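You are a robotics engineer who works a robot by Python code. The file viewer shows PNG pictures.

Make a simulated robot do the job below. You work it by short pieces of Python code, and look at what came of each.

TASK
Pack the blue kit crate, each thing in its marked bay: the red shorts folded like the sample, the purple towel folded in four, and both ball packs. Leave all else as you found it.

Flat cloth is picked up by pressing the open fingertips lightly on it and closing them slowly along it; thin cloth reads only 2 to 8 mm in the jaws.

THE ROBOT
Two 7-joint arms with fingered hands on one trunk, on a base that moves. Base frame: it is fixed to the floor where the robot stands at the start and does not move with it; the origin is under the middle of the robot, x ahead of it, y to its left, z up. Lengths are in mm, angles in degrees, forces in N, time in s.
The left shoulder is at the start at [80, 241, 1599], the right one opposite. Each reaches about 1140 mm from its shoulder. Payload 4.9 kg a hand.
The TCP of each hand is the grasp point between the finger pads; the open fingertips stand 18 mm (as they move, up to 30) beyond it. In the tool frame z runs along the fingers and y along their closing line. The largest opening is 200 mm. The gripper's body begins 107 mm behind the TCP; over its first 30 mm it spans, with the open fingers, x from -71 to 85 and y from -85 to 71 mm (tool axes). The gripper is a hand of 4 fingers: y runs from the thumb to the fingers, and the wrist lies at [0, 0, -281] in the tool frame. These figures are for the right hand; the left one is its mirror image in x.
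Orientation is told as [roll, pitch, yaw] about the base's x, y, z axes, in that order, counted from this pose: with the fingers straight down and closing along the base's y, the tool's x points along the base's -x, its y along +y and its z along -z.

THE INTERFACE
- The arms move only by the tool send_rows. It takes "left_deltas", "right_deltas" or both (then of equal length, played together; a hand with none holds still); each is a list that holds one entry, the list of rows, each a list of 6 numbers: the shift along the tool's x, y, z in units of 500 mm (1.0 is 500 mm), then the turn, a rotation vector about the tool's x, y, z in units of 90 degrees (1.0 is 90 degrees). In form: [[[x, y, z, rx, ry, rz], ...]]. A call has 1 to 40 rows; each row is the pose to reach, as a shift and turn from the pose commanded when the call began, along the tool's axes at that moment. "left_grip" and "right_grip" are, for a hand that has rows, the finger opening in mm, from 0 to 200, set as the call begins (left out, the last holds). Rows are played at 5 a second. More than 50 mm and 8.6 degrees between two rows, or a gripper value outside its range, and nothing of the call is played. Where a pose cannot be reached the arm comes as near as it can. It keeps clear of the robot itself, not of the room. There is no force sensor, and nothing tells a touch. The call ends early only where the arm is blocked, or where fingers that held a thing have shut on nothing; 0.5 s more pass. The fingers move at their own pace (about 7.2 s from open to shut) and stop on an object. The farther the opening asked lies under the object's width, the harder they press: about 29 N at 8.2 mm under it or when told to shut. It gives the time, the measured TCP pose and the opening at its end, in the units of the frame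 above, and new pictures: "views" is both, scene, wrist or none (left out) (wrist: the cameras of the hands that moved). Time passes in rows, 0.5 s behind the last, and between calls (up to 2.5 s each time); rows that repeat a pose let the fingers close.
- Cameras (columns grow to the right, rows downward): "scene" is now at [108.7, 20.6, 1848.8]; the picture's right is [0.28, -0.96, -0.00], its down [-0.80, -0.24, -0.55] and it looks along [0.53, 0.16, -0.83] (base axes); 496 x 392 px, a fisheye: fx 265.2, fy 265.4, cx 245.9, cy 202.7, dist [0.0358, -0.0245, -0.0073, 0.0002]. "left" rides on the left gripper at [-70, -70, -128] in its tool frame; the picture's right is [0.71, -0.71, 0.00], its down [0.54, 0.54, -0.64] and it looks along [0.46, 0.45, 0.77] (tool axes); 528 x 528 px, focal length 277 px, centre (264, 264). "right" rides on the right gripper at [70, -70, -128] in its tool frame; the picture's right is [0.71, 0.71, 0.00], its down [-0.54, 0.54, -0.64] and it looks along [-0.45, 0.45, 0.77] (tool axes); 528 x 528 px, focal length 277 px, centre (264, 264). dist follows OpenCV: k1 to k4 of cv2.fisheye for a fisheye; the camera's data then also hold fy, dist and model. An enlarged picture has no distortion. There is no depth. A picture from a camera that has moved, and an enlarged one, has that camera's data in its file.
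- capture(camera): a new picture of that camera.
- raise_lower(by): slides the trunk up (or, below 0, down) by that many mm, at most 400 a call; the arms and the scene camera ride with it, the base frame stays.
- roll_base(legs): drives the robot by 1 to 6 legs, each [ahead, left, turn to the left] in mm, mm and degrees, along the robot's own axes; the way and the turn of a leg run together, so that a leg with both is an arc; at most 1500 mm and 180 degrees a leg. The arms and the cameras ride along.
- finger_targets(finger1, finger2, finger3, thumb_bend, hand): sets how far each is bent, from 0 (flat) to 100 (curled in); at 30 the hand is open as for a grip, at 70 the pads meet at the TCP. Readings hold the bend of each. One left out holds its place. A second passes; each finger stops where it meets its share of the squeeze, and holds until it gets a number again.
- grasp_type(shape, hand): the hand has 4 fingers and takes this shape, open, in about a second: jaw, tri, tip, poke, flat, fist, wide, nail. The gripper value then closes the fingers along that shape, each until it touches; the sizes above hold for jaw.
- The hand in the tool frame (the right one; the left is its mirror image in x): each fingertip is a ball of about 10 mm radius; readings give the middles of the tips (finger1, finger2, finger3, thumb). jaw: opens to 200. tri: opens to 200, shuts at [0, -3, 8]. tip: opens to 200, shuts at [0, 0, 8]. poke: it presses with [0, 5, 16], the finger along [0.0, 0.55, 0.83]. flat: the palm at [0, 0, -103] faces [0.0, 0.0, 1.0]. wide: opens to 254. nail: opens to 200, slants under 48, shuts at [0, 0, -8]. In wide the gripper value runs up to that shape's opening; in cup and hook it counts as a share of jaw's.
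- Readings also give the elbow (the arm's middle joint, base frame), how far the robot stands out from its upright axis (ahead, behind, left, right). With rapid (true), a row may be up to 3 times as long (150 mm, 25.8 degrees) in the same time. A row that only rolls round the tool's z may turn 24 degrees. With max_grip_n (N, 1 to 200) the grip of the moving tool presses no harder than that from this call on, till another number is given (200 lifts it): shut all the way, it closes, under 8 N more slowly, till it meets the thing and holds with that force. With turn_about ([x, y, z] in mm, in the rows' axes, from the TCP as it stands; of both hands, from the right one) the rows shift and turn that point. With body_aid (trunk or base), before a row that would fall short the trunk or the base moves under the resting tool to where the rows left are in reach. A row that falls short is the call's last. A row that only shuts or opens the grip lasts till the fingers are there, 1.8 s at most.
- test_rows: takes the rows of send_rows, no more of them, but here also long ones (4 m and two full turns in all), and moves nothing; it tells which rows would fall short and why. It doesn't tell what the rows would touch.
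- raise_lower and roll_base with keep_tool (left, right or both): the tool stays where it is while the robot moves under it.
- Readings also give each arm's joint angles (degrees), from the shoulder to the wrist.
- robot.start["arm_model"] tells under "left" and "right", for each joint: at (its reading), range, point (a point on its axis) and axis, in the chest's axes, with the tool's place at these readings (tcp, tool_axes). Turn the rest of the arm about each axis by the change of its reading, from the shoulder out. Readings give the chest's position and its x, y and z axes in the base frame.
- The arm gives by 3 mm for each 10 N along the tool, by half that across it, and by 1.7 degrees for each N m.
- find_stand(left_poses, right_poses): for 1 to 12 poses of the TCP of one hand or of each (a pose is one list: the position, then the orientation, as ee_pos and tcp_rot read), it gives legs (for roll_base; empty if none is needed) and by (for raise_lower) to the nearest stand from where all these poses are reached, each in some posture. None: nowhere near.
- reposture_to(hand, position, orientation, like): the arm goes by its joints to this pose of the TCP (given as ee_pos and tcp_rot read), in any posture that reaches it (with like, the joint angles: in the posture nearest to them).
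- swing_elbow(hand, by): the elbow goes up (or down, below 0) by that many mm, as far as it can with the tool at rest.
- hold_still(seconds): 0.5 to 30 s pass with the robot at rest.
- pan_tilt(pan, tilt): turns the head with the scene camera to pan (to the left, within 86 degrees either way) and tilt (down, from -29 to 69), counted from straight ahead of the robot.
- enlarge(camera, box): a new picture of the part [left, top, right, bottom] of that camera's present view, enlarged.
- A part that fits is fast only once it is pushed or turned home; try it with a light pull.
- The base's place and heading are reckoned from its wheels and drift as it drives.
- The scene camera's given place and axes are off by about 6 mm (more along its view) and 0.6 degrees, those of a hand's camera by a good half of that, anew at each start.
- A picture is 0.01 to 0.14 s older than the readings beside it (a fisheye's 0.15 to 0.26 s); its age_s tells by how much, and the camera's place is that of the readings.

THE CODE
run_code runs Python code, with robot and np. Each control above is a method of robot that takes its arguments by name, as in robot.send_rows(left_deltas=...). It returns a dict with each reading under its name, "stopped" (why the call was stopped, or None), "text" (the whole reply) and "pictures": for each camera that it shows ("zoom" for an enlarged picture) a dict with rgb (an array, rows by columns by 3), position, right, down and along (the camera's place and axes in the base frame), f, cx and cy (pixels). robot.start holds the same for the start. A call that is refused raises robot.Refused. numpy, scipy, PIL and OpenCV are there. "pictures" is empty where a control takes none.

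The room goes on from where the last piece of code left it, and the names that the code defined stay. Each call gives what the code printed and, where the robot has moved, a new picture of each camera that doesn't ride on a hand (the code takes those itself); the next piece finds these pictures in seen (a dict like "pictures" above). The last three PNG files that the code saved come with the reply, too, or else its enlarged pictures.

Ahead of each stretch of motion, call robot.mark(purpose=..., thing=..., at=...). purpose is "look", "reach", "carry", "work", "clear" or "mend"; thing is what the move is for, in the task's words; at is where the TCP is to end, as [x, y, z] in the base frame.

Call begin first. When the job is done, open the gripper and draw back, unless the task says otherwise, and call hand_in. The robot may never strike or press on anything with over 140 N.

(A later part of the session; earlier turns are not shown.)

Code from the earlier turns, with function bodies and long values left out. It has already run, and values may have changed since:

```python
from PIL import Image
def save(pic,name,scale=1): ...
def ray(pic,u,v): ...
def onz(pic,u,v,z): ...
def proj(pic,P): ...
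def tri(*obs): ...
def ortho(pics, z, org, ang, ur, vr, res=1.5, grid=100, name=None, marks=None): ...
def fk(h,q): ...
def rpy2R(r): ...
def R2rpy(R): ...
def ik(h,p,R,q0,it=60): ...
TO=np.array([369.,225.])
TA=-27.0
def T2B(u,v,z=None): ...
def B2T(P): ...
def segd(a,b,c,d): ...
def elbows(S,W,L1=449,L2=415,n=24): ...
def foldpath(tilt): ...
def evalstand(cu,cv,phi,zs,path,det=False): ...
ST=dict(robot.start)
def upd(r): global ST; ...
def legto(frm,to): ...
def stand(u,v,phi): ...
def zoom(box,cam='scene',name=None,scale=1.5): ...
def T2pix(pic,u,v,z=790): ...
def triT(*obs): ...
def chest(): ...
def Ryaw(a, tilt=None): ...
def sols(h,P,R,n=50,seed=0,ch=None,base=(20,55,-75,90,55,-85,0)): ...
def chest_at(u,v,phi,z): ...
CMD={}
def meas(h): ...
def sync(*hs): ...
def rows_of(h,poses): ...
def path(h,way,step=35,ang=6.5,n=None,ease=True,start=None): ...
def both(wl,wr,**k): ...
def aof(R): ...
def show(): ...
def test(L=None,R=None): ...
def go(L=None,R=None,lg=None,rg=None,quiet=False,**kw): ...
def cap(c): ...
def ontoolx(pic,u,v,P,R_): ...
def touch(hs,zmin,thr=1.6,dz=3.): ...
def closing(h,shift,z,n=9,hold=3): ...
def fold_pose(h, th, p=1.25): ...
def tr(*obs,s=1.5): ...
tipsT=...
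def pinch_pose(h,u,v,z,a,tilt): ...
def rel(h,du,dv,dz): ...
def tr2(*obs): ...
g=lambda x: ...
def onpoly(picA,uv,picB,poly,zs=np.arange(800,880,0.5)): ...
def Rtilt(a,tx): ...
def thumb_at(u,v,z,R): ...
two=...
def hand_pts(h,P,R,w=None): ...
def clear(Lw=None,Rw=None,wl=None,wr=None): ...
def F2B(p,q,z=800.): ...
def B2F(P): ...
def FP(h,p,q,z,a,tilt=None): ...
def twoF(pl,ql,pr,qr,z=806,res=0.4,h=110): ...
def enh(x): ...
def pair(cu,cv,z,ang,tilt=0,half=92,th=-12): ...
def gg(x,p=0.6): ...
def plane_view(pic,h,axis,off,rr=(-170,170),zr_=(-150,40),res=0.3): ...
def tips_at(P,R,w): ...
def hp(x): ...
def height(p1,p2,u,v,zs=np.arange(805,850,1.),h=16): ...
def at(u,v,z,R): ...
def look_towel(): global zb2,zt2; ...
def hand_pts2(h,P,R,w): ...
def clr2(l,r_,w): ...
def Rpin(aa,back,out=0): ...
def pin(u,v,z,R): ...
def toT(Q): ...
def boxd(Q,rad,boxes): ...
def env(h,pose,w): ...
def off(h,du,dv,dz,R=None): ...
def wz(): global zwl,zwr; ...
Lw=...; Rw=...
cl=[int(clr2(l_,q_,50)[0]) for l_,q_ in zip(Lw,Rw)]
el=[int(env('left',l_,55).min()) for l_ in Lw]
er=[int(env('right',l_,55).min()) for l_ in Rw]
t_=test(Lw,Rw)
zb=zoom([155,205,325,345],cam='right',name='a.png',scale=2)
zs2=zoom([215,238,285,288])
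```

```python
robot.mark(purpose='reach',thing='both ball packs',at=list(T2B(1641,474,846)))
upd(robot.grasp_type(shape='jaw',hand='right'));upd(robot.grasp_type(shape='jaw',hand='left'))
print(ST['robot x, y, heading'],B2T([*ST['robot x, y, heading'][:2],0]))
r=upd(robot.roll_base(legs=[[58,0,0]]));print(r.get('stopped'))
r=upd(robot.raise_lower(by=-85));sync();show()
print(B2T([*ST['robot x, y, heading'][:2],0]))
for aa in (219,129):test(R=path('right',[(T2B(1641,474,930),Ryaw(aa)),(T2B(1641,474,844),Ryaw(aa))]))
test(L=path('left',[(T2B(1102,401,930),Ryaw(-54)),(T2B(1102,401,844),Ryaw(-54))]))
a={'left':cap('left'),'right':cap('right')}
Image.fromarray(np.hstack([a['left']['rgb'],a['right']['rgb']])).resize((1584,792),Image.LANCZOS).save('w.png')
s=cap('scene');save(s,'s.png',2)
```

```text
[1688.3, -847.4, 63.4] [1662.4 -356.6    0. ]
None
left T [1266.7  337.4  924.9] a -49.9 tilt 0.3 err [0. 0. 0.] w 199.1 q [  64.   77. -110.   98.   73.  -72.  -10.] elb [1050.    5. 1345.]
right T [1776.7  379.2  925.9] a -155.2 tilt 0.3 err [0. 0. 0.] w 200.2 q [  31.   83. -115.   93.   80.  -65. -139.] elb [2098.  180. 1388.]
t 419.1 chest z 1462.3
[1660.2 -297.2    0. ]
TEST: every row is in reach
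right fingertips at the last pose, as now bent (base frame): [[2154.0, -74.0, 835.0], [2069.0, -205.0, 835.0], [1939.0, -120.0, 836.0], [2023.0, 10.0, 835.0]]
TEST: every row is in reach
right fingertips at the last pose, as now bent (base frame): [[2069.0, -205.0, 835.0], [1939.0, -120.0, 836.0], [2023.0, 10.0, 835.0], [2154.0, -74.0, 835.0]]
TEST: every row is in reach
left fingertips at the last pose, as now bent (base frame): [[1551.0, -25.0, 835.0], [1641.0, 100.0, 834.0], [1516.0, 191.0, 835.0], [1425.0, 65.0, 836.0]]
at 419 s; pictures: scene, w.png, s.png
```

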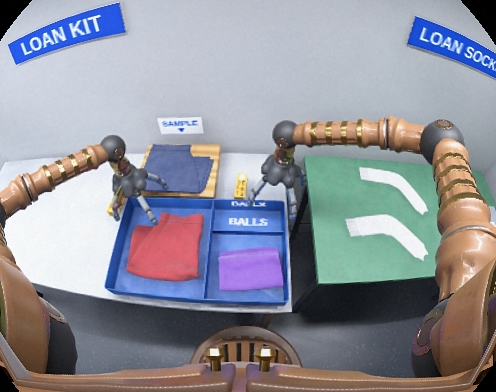

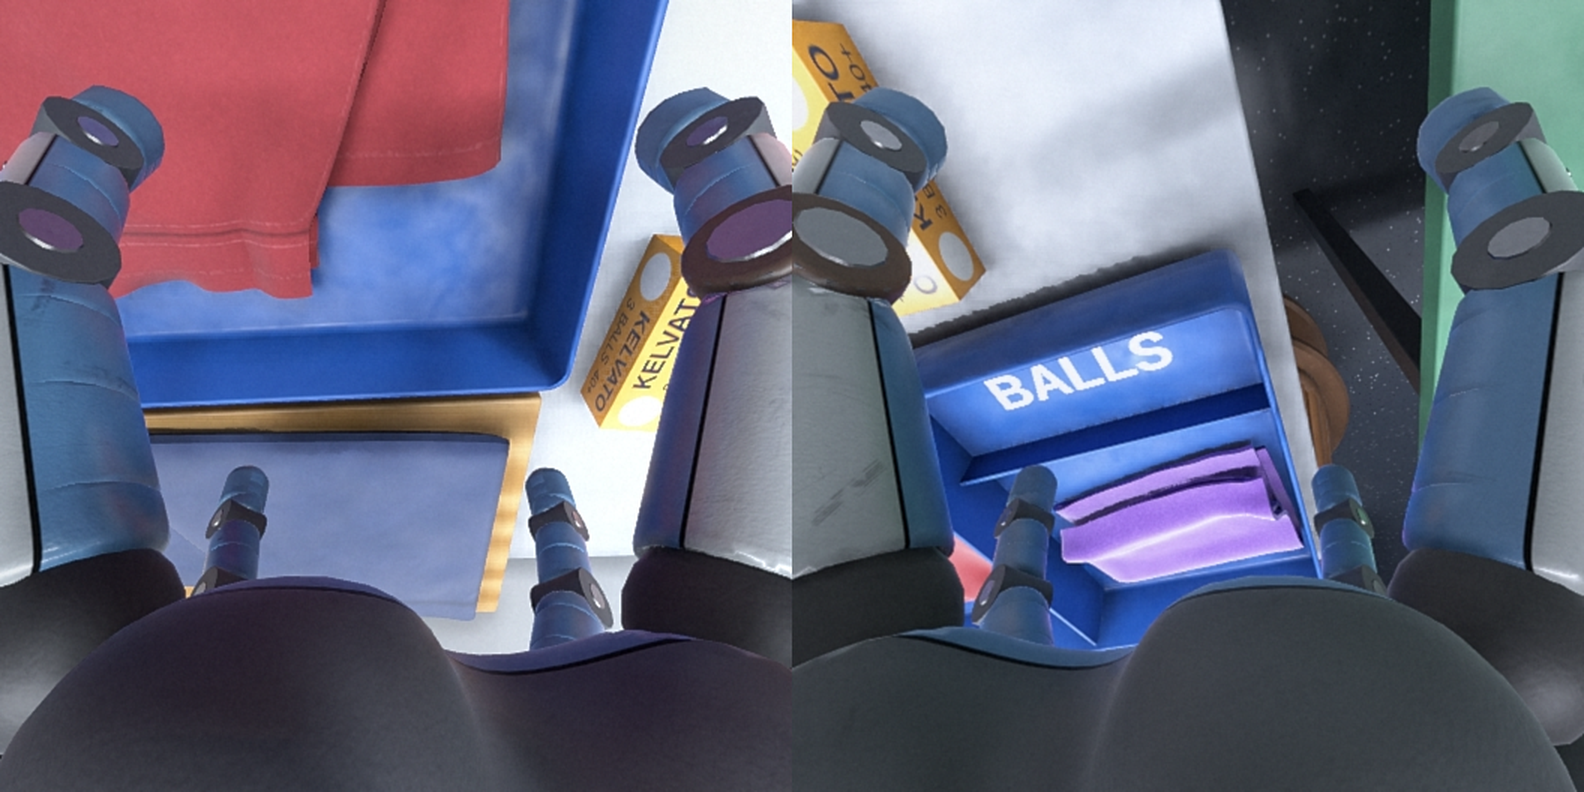

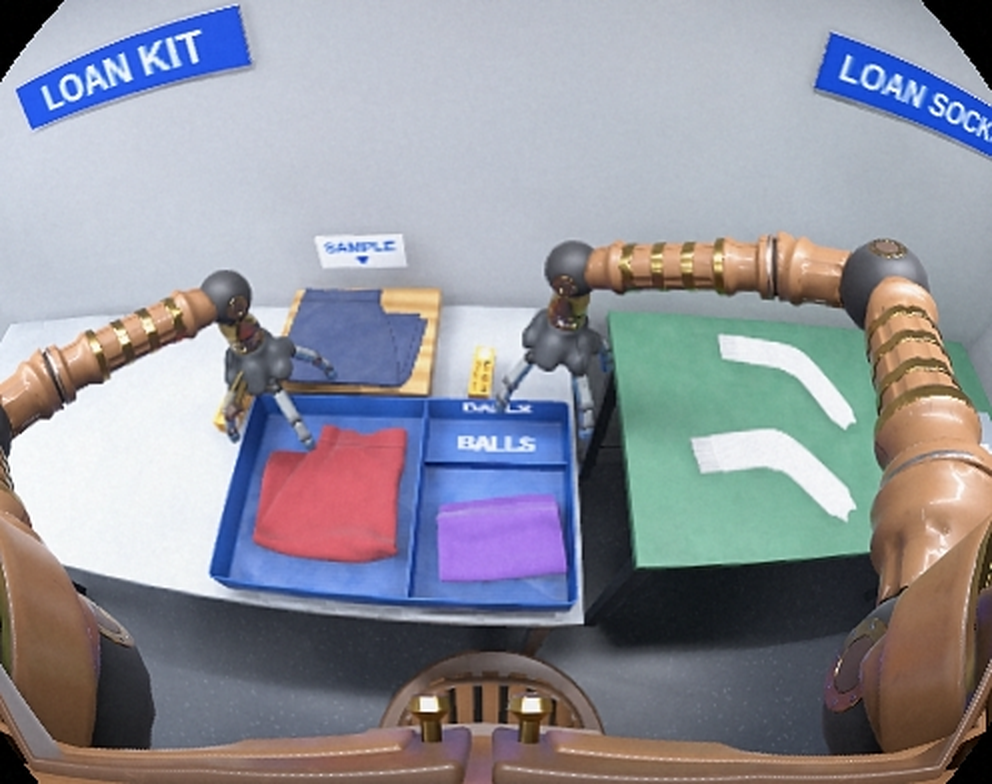

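```python
z2=zoom([215,160,300,245])
Lw,Rw=both([(T2B(1104,400,922),Ryaw(-54))],[(T2B(1641,475,922),Ryaw(219))],n=17)
r=go(Lw,Rw,lg=104,rg=104,views='wrist');a=r['pictures']
Image.fromarray(np.hstack([a['left']['rgb'],a['right']['rgb']])).resize((1584,792),Image.LANCZOS).save('w.png')
zl=zoom([130,90,400,360],cam='left');zr=zoom([130,90,400,360],cam='right')
two(1104,400,1641,475,z=844,pl=zl,pr=zr,res=0.28)
save(z2,'z2.png',2)
```

```text
NOTE ["left joints allow a turn about the tool's z of: [130.0, -220.0]", "right joints allow a turn about the tool's z of: [340.0, 0.0]"]
left T [1104.7  400.3  921.2] a -54.0 tilt 0.1 err [ 0.7  0.3 -0.8] w 103.7 q [  63.   76. -106.   74.   81.  -71.  -40.] elb [1052.    8. 1348.]
right T [1640.5  474.5  920.5] a -141.0 tilt 0.1 err [-0.5 -0.5 -1.5] w 103.0 q [  10.   78. -108.   63.   87.  -68. -164.] elb [1935.  218. 1359.]
t 423.2 chest z 1463.7
at 423 s; pictures: scene, w.png, o.png, z2.png
```

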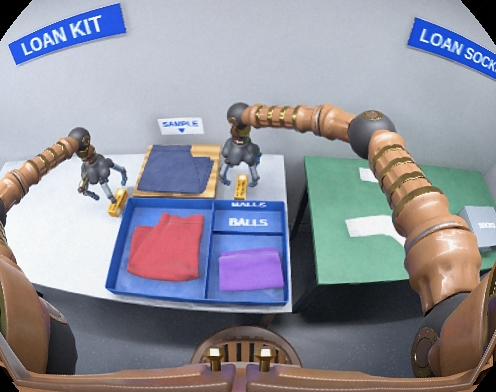

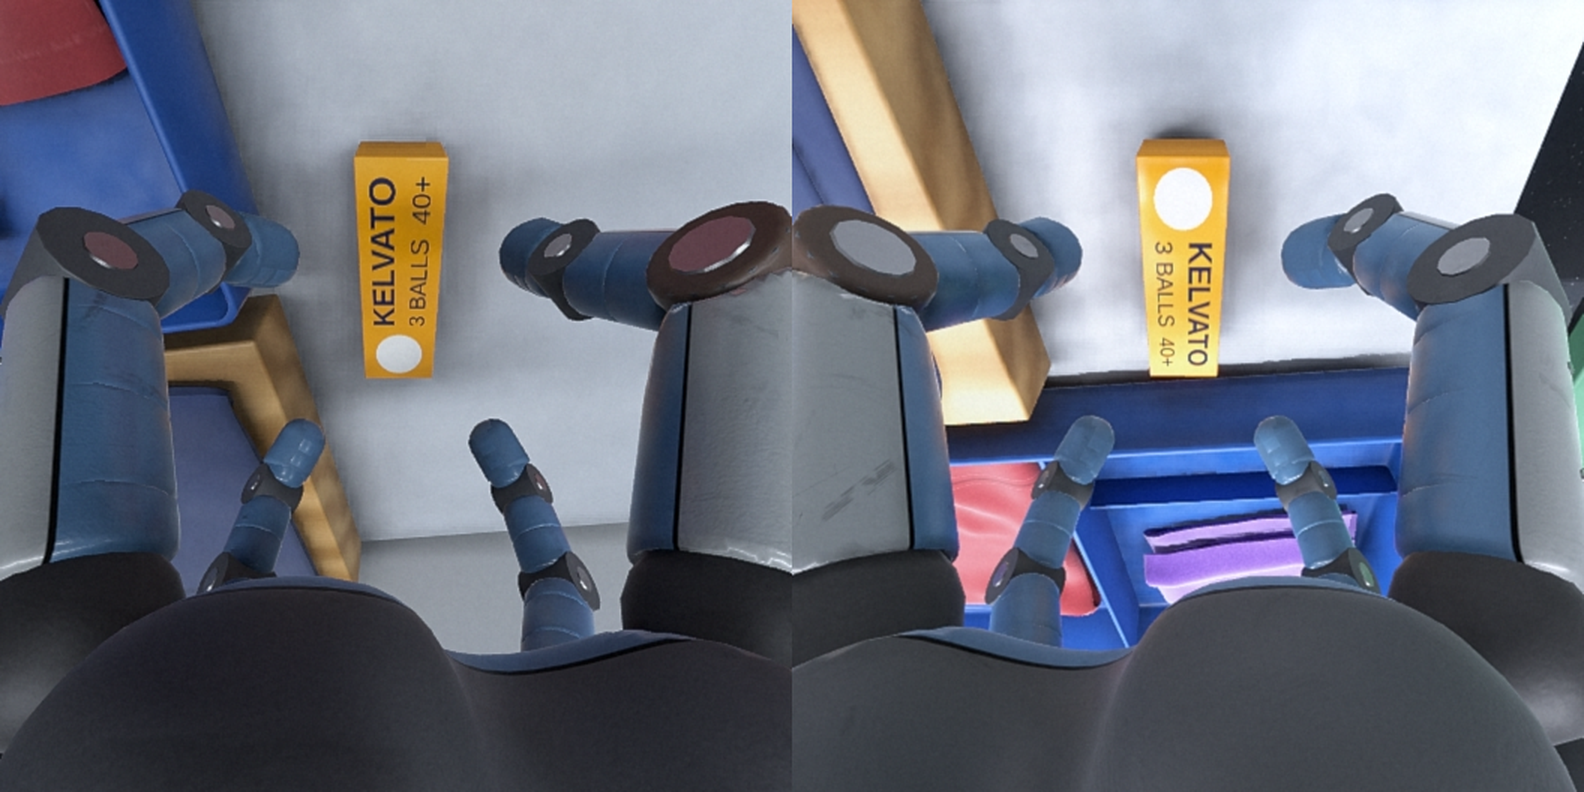

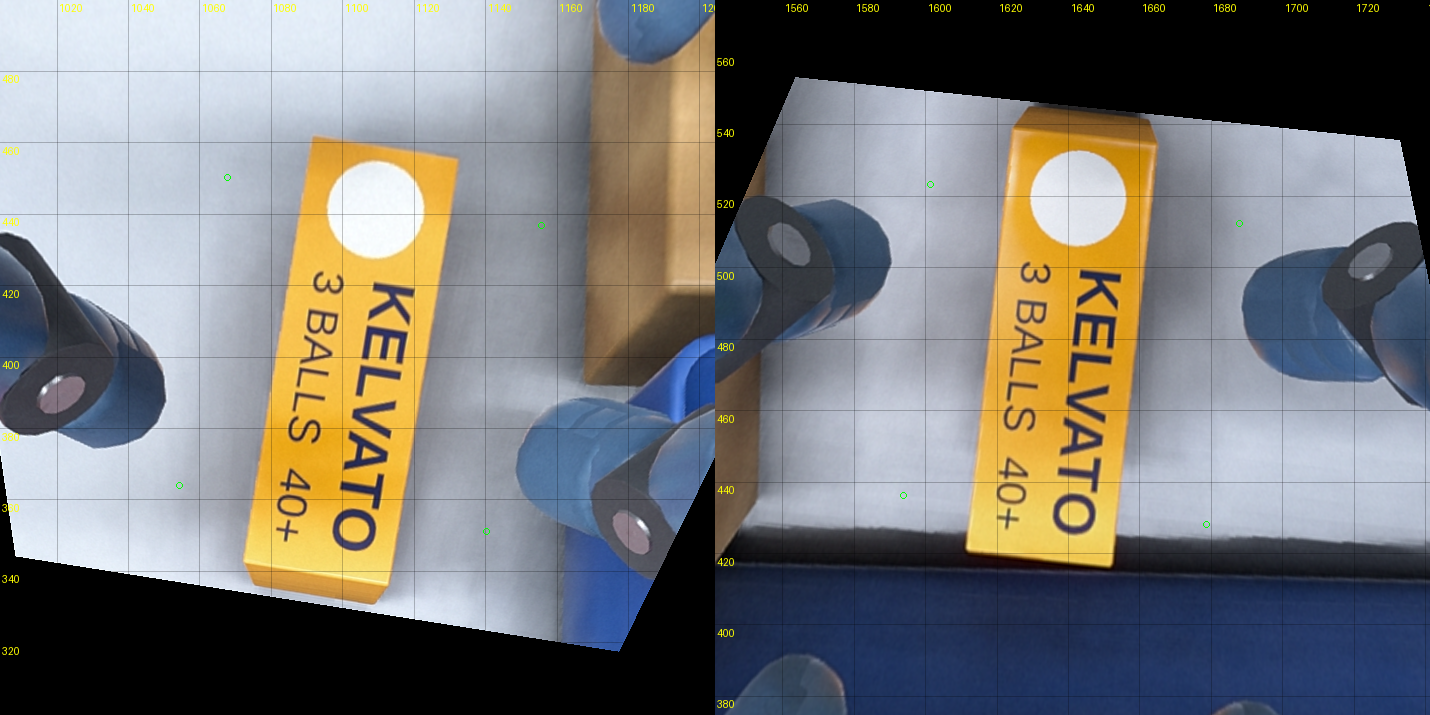

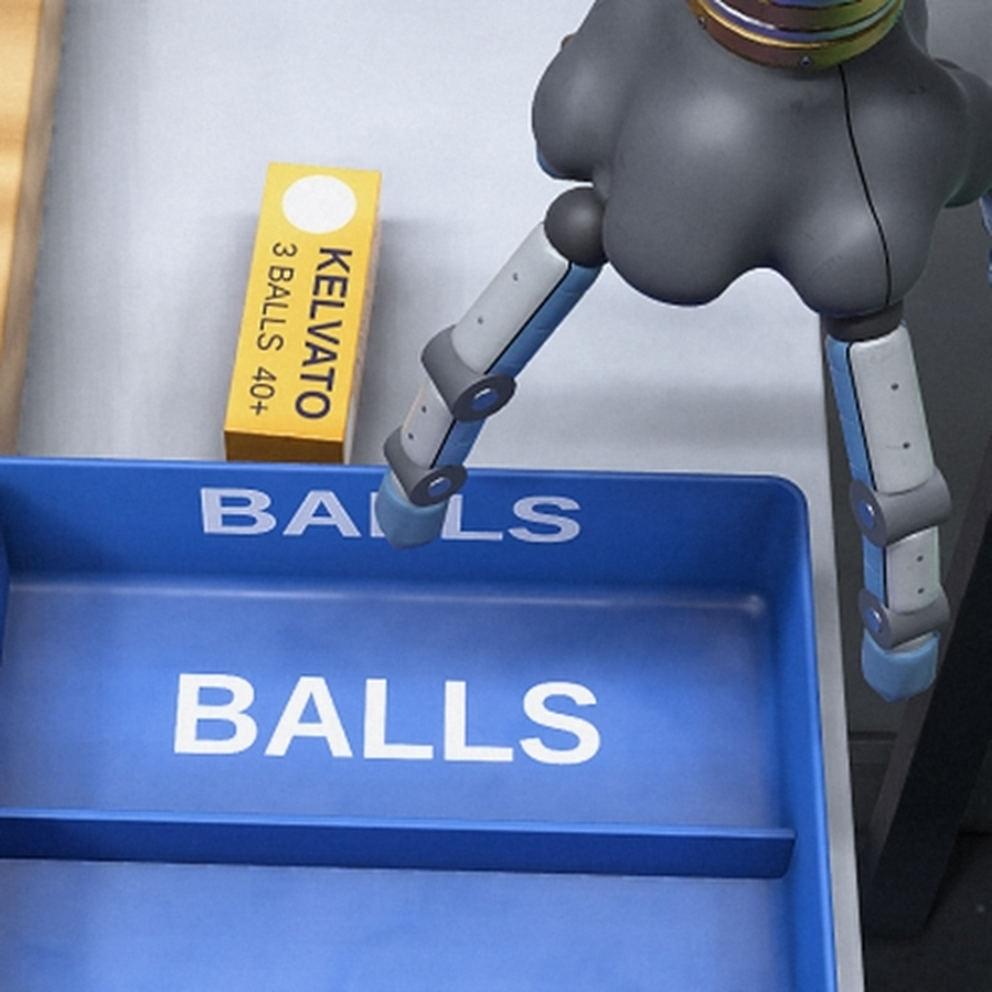

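```python
robot.mark(purpose='reach',thing='both ball packs',at=list(T2B(1638.6,478,841)))
RLp=Ryaw(-54.3);RRp=Ryaw(218.9)
Lw,Rw=both([(T2B(1102,399,880),RLp),(T2B(1102,399,841.5),RLp)],[(T2B(1638.8,478.3,880),RRp),(T2B(1638.8,478.3,842),RRp)],n=7)
r=go(Lw,Rw,lg=88,rg=88)
if not r.get('stopped'):
    r=go([CMD['left']]*6,[CMD['right']]*6,lg=50,rg=50,max_grip_n=12,views='wrist');a=r['pictures']
    print(tipsT('left'),tipsT('right'),ST['left_fingertips'],ST['right_fingertips'])
    Image.fromarray(np.hstack([a['left']['rgb'],a['right']['rgb']])).resize((1584,792),Image.LANCZOS).save('w.png')
    z2=zoom([200,185,300,250],name='z2.png',scale=2)
```

```text
NOTE ["left joints allow a turn about the tool's z of: [120.0, -220.0]", "right joints allow a turn about the tool's z of: [340.0, 0.0]"]
left T [1101.8  400.6  841.3] a -54.0 tilt 0.1 err [-0.2  1.6 -0.2] w 87.8 q [  60.   71. -109.   65.   79.  -65.  -43.] elb [1076.   22. 1306.]
right T [1638.5  478.8  841.2] a -141.0 tilt 0.1 err [-0.3  0.5 -0.8] w 87.8 q [   5.   72. -109.   51.   87.  -64. -169.] elb [1898.  204. 1310.]
t 425.6 chest z 1464.4
NOTE ["left joints allow a turn about the tool's z of: [120.0, -220.0]", "right joints allow a turn about the tool's z of: [340.0, 0.0]"]
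left T [1101.9  400.5  841.2] a -54.0 tilt 0.1 err [-0.1  1.5 -0.3] w 62.6 q [  60.   71. -109.   65.   79.  -65.  -43.] elb [1076.   22. 1306.]
right T [1638.6  478.7  841. ] a -141.0 tilt 0.1 err [-0.2  0.4 -1. ] w 62.6 q [   5.   72. -109.   51.   87.  -64. -169.] elb [1898.  204. 1310.]
t 427.8 chest z 1464.4
[array([1125.1,  373.5,  835.3]), array([1132.6,  418.5,  834.7]), array([1079.1,  428.4,  835.4]), array([1071.1,  378.6,  835. ])] [array([1668.7,  501. ,  835.1]), array([1663.7,  452.3,  835.5]), array([1609.4,  458.5,  834.8]), array([1614.5,  507.6,  833.2])] [[-35.5, 2.9, 6.0], [-3.5, 35.4, 6.4], [36.0, -2.0, 5.7], [0.4, -37.7, 6.3]] [[37.4, 1.6, 5.8], [2.9, 36.3, 5.6], [-35.3, -2.7, 6.3], [-0.5, -37.6, 7.7]]
at 428 s; pictures: scene, w.png, z2.png
```

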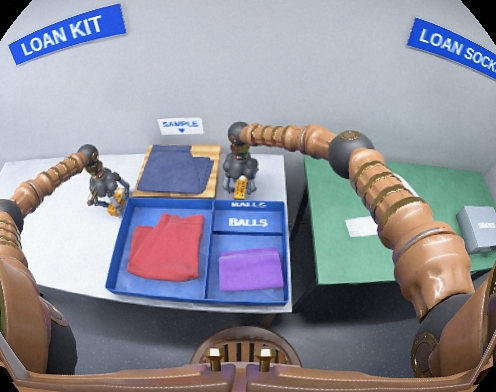

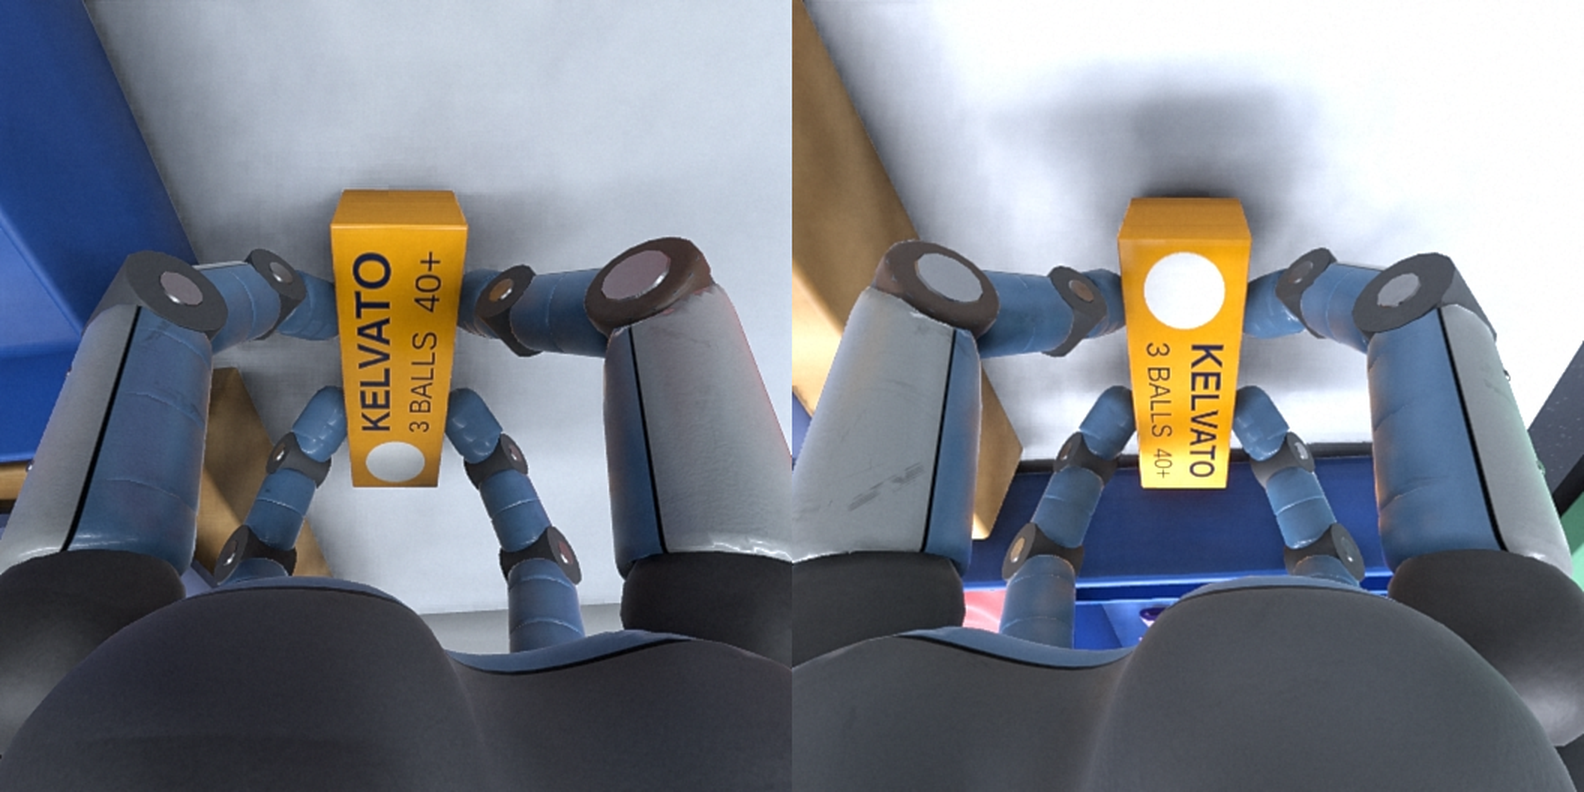

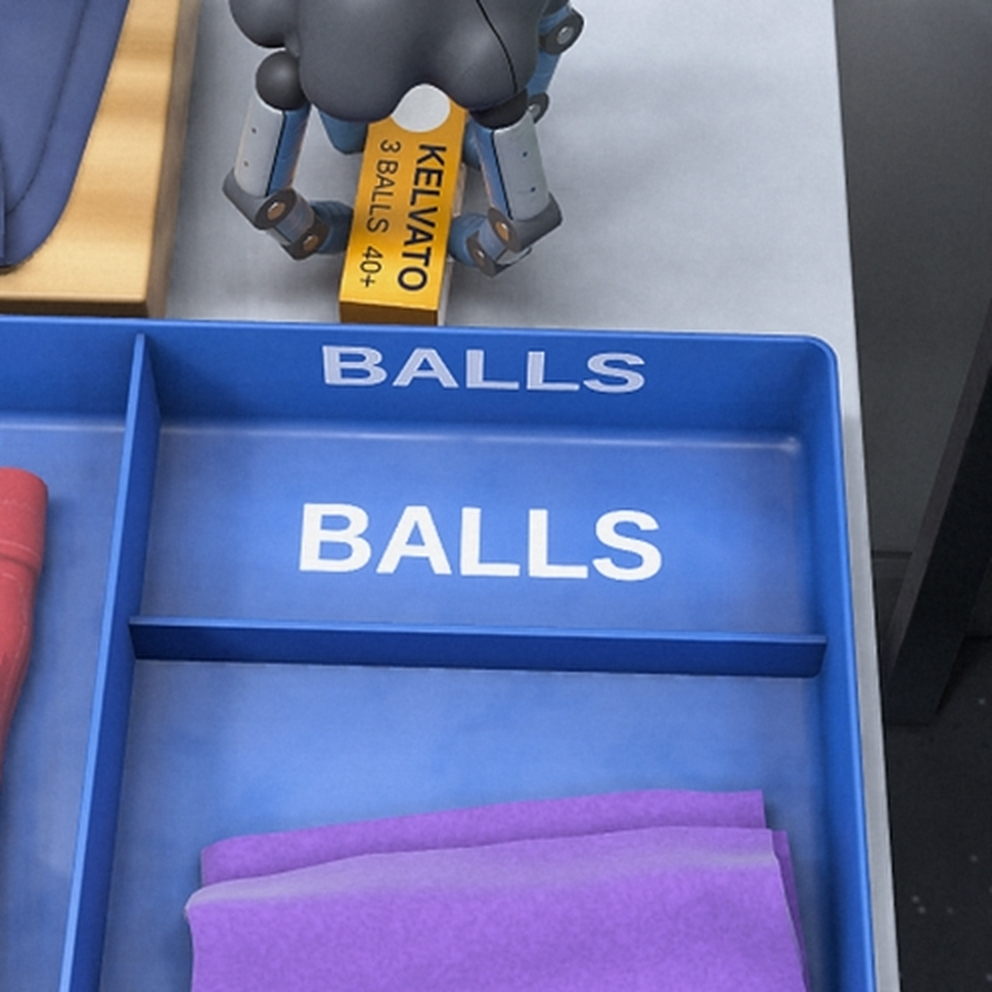

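```python
robot.mark(purpose='carry',thing='both ball packs',at=list(T2B(1737,322,845)))
RLd=Ryaw(43.7);RRd=Ryaw(133.7)
Lw=path('left',[(T2B(1102,399,915),RLp),(T2B(1140,385,955),Ryaw(-40)),(T2B(1420,325,955),RLd)],n=24)
Rw=path('right',[(T2B(1638.8,478.3,915),RRp),(T2B(1655,450,950),Ryaw(205)),(T2B(1730,332,945),Ryaw(140)),(T2B(1735,323,925),RRd)],n=24)
t_=test(Lw,Rw)
if 'every row is in reach' in t_['text']:
    r=go(Lw,Rw,views='wrist');a=r['pictures']
    Image.fromarray(np.hstack([a['left']['rgb'],a['right']['rgb']])).resize((1584,792),Image.LANCZOS).save('w.png')
    zr=zoom([90,20,440,370],cam='right')
    ortho([zr],875,TO,TA,(1520,1840),(230,420),res=0.28,grid=20,name='a.png',marks=tipsT('right'));
    z2=zoom([200,175,300,250],name='z2.png',scale=2)
```

```text
TEST: every row is in reach
left fingertips at the last pose, as now bent (base frame): [[1816.0, -116.0, 948.0], [1775.0, -95.0, 948.0], [1749.0, -142.0, 948.0], [1794.0, -166.0, 947.0]]
right fingertips at the last pose, as now bent (base frame): [[2070.0, -311.0, 918.0], [2028.0, -288.0, 919.0], [2054.0, -239.0, 918.0], [2098.0, -264.0, 917.0]]
NOTE ["left joints allow a turn about the tool's z of: [270.0, -100.0]", "right joints allow a turn about the tool's z of: [270.0, -110.0]"]
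left T [1420.5  326.6  953.9] a 43.8 tilt 0.3 err [ 0.5  1.6 -1.1] w 62.6 q [  54.   68. -102.  106.   66.  -85.   98.] elb [1110.   53. 1288.]
right T [1734.9  323.1  925.1] a 134.0 tilt 0.2 err [-0.1  0.1  0.1] w 62.6 q [  31.   80. -114.  100.   74.  -69.  -59.] elb [2093.  177. 1366.]
t 433.8 chest z 1463.8
at 434 s; pictures: scene, w.png, a.png, z2.png
```

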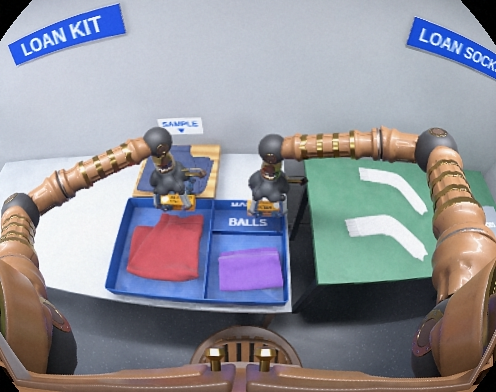

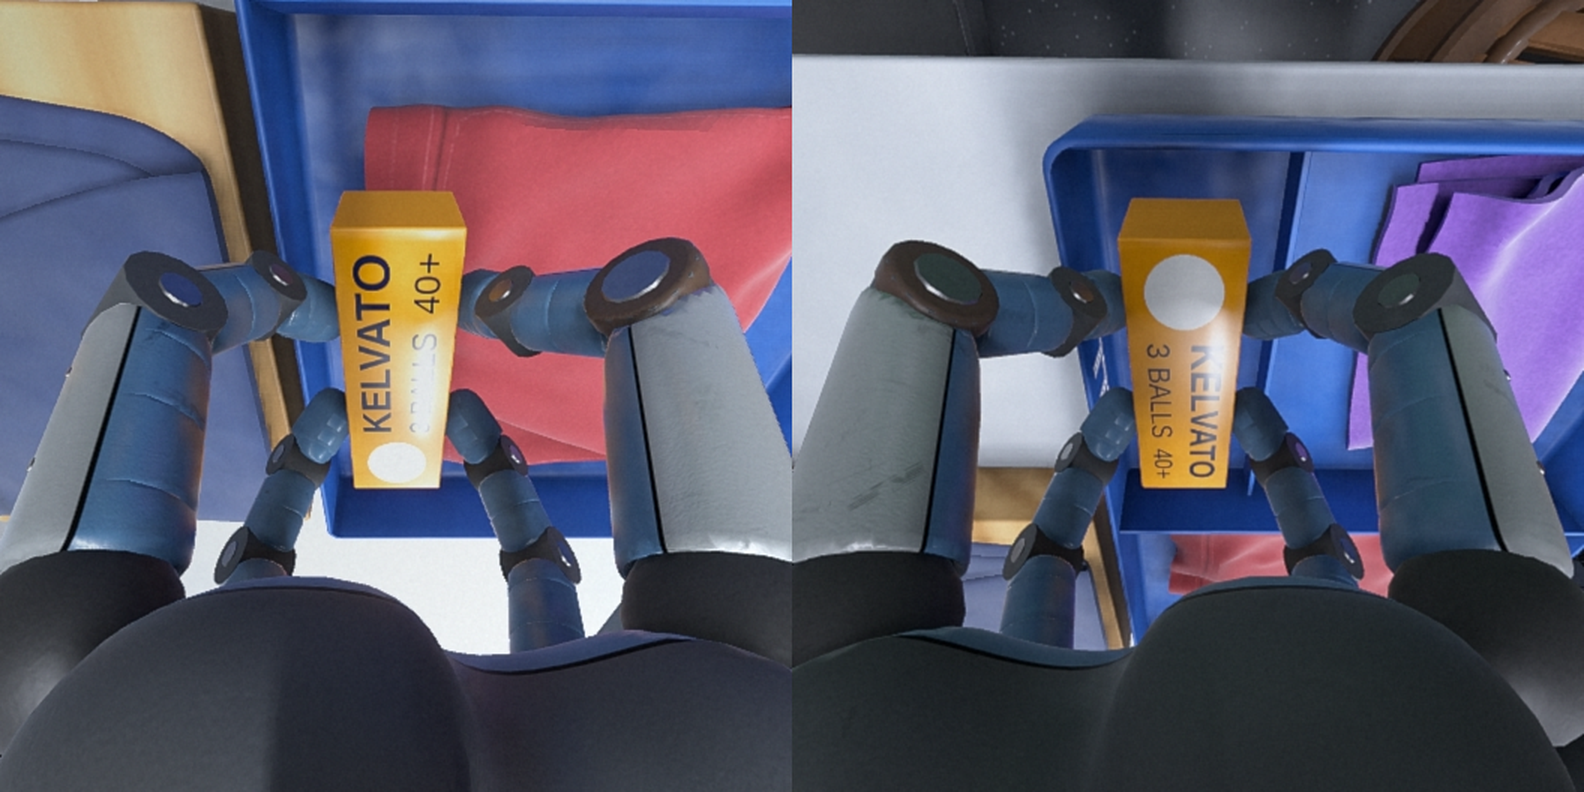

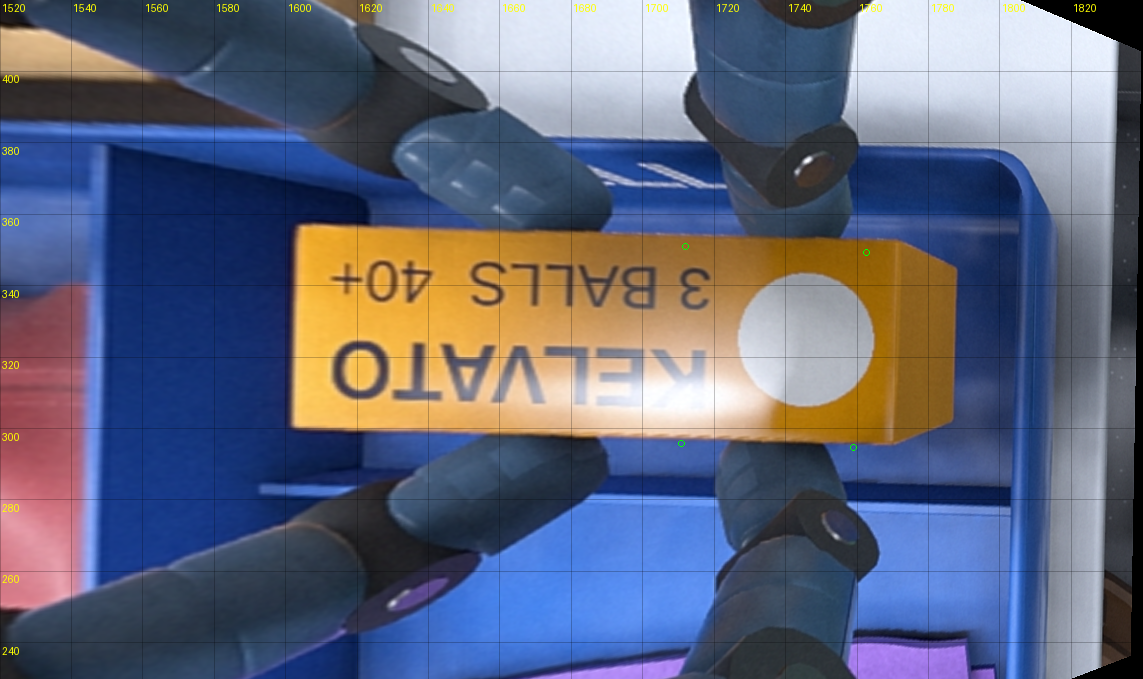

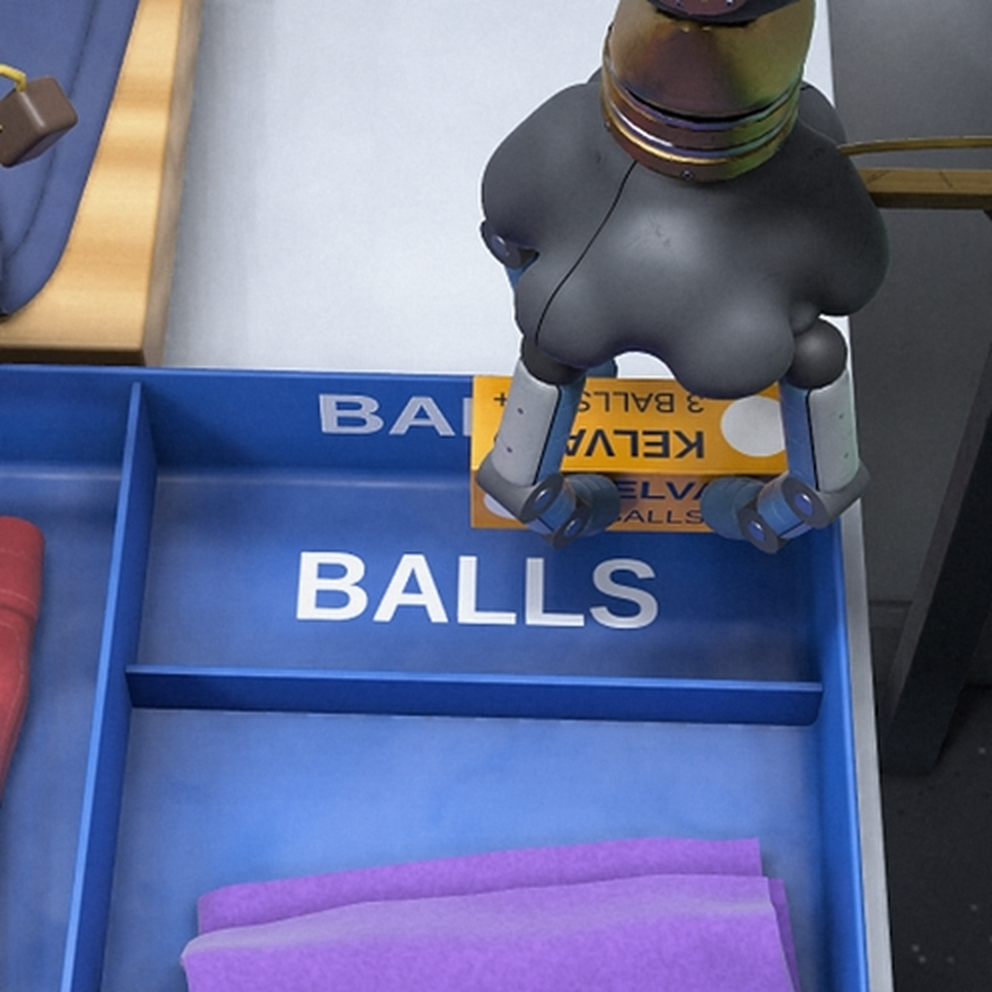

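```python
pr=a['right'];pl=a['left']
print(B2T(pr['position']),B2T(pl['position']))
print('R pack',[B2T(onz(pr,(x-792)/1.5,y/1.5,927)) for x,y in [(1118,238),(1251,239),(1227,487),(1142,487)]])
print('L pack',[B2T(onz(pl,x/1.5,y/1.5,955.6)) for x,y in [(331,226),(467,226),(439,488),(354,488)]])
print('rim R wall',[B2T(onz(pr,(x-792)/1.5,y/1.5,875)) for x,y in [(1100,151),(1300,153)]],'main div',B2T(onz(pr,(1200-792)/1.5,531/1.5,875)),B2T(onz(pr,(1200-792)/1.5,531/1.5,870)),'floor',B2T(onz(pr,(1290-792)/1.5,473/1.5,806)))
print('left cam: main div top',B2T(onz(pl,400/1.5,12/1.5,872)),B2T(onz(pl,400/1.5,1/1.5,872)),'back rim',B2T(onz(pl,252/1.5,60/1.5,875)),B2T(onz(pl,244/1.5,60/1.5,875)))
```

```text
[1833.5  321.7 1053.9] [1519.1  325.  1082.5]
R pack [array([1789.9,  343.5,  927. ]), array([1788.9,  303.3,  927. ]), array([1669.1,  305.5,  927. ]), array([1669.9,  346.9,  927. ])]
L pack [array([1478.7,  344.8,  955.6]), array([1477.9,  304.4,  955.6]), array([1353. ,  306.9,  955.6]), array([1354. ,  348.6,  955.6])]
rim R wall [array([1804.4,  355.1,  875. ]), array([1802.4,  279.9,  875. ])] main div [1548.   317.4  875. ] [1540.   317.2  870. ] floor [1531.9  233.   806. ]
left cam: main div top [1528.9  322.7  872. ] [1531.8  322.7  872. ] back rim [1516.2  380.4  875. ] [1516.3  383.5  875. ]
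at 434 s; pictures: none, as the robot has not moved
```

```python
P,R=meas('right')
def inplane(x,y,ax,o):
    c,d=ray(pr,(x-792)/1.5,y/1.5);c=R.T@(c-P);d=R.T@d;t=(o-c[ax])/d[ax];return (c+d*t).round(1)
print('thumb K1',inplane(948,275,0,11),'K2',inplane(1082,291,0,11),'outer K1',inplane(912,241,0,11))
print('f1 K1',inplane(1400,292,1,-11),'K2',inplane(1303,272,1,-11),'outer K1',inplane(1443,254,1,-11))
print('scene pack left end',B2T(onz(z2,473/2,378/2,927)),B2T(onz(z2,472/2,470/2,927)),'rim',B2T(onz(z2,836/2,600/2,875)),B2T(onz(z2,122/2,600/2,872)))
```

```text
thumb K1 [ 11.  -79.3 -49.3] K2 [ 11.  -53.8 -19.3] outer K1 [ 11.  -87.6 -46.9]
f1 K1 [ 73.3 -11.  -48.1] K2 [ 57.9 -11.  -12.9] outer K1 [ 83.5 -11.  -45.9]
scene pack left end [1665.   350.2  927. ] [1664.7  310.   927. ] rim [1800.6  286.2  875. ] [1534.2  286.6  872. ]
at 434 s; pictures: none, as the robot has not moved
```

```python
robot.mark(purpose='carry',thing='first ball pack',at=list(T2B(1740,314,846)))
r=go(R=path('right',[(T2B(1740,314,900),RRd),(T2B(1740,314,846),RRd)],n=9),views='wrist')
print(ST['right_fingertips'])
save(r['pictures']['right'],'w.png',1.6);z2=zoom([200,175,300,250],name='z2.png',scale=2)
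```

```text
NOTE ["right joints allow a turn about the tool's z of: [270.0, -110.0]"]
left T [1420.6  326.6  954. ] a 43.8 tilt 0.3 err [ 0.6  1.6 -1. ] w 62.6 q [  54.   68. -102.  106.   66.  -85.   98.] elb [1109.   52. 1288.]
right T [1740.2  313.3  846.2] a 133.6 tilt 0.3 err [ 0.2 -0.7  0.2] w 62.6 q [  30.   74. -119.   95.   70.  -64.  -60.] elb [2081.  170. 1323.]
t 435.9 chest z 1463.4
[[37.1, 2.4, 6.1], [2.9, 36.3, 5.6], [-36.1, -2.9, 5.8], [0.3, -38.3, 6.1]]
at 436 s; pictures: scene, w.png, z2.png
```

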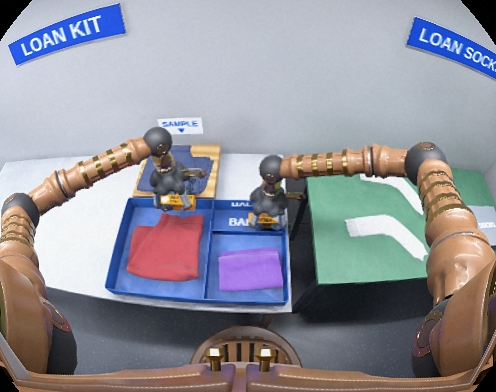

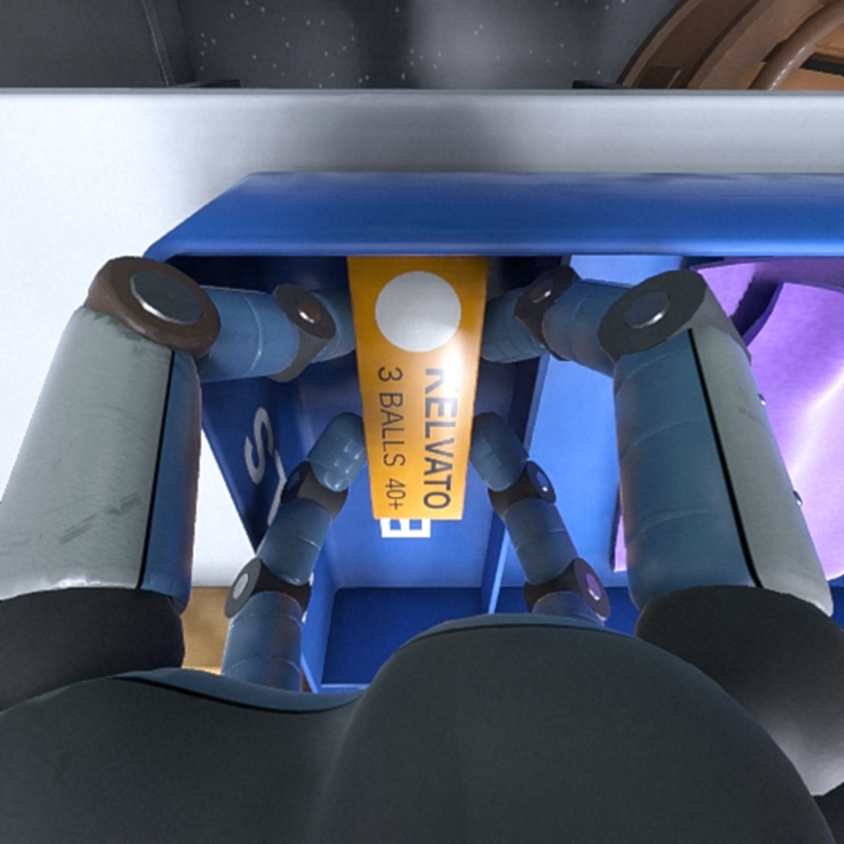

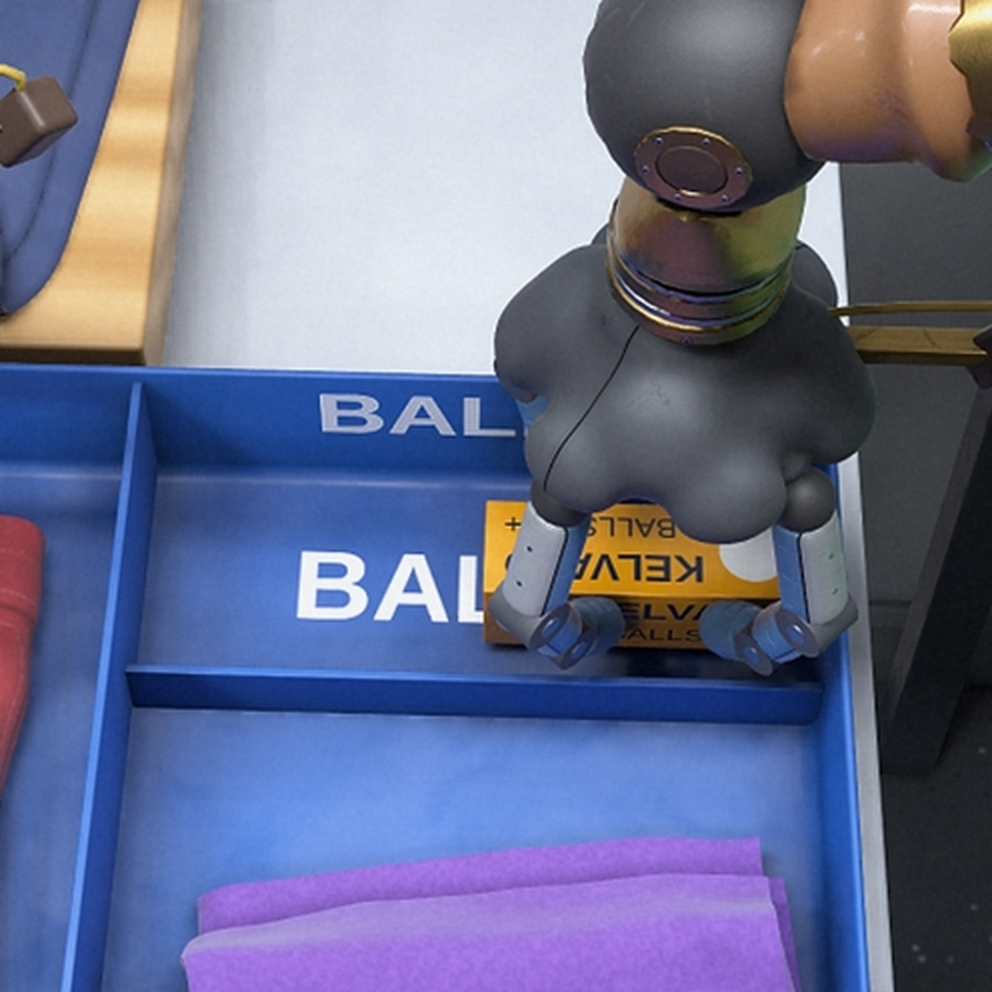

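```python
robot.mark(purpose='clear',thing='first ball pack',at=list(T2B(1930,220,1010)))
r=go(R=[CMD['right']]*3+path('right',[rel('right',0,0,65)],n=6),rg=75);print(ST['right_fingertips'])
robot.mark(purpose='carry',thing='second ball pack',at=list(T2B(1608,317,846)))
Rw=path('right',[(T2B(1760,310,960),RRd),(T2B(1940,210,1010),Ryaw(140))],n=13)
Lw=[CMD['left']]*2+path('left',[(T2B(1570,319,948),RLd),(T2B(1606,317,925),RLd)],n=11)
t_=test(Lw,Rw)
if 'every row is in reach' in t_['text'] and not r.get('stopped'):
    r=go(Lw,Rw,views='wrist');a=r['pictures'];pl=a['left']
    save(pl,'w.png',1.8);z2=zoom([200,175,300,250],name='z2.png',scale=2)
```

```text
NOTE ["right joints allow a turn about the tool's z of: [270.0, -110.0]"]
left T [1420.5  326.5  954. ] a 43.8 tilt 0.2 err [ 0.5  1.5 -1. ] w 62.6 q [  54.   68. -102.  106.   66.  -85.   98.] elb [1110.   53. 1288.]
right T [1739.6  314.   910.5] a 133.6 tilt 0.2 err [-0.4 -0.  -0.5] w 74.9 q [  32.   79. -115.  101.   73.  -68.  -58.] elb [2095.  174. 1360.]
t 439.5 chest z 1463.4
[[47.2, -0.7, 7.8], [1.2, 46.8, 8.0], [-46.6, 0.4, 8.4], [-0.3, -47.1, 8.2]]
TEST: every row is in reach
left fingertips at the last pose, as now bent (base frame): [[1978.0, -208.0, 918.0], [1937.0, -186.0, 918.0], [1911.0, -233.0, 918.0], [1956.0, -257.0, 917.0]]
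right fingertips at the last pose, as now bent (base frame): [[2211.0, -512.0, 1001.0], [2151.0, -487.0, 1001.0], [2175.0, -425.0, 1001.0], [2236.0, -450.0, 1001.0]]
NOTE ["left joints allow a turn about the tool's z of: [290.0, -90.0]", "right joints allow a turn about the tool's z of: [260.0, -100.0]"]
left T [1607.2  317.5  924.1] a 43.7 tilt 0.2 err [ 1.2  0.5 -0.9] w 62.6 q [ 33.  63. -99.  99.  62. -86. 113.] elb [1236.  131. 1255.]
right T [1941.3  210.4 1009.4] a 139.9 tilt 0.3 err [ 1.3  0.4 -0.6] w 74.9 q [  62.   92. -117.  127.   74.  -67.  -71.] elb [2277.   30. 1464.]
t 443.1 chest z 1464.7
at 443 s; pictures: scene, w.png, z2.png
```

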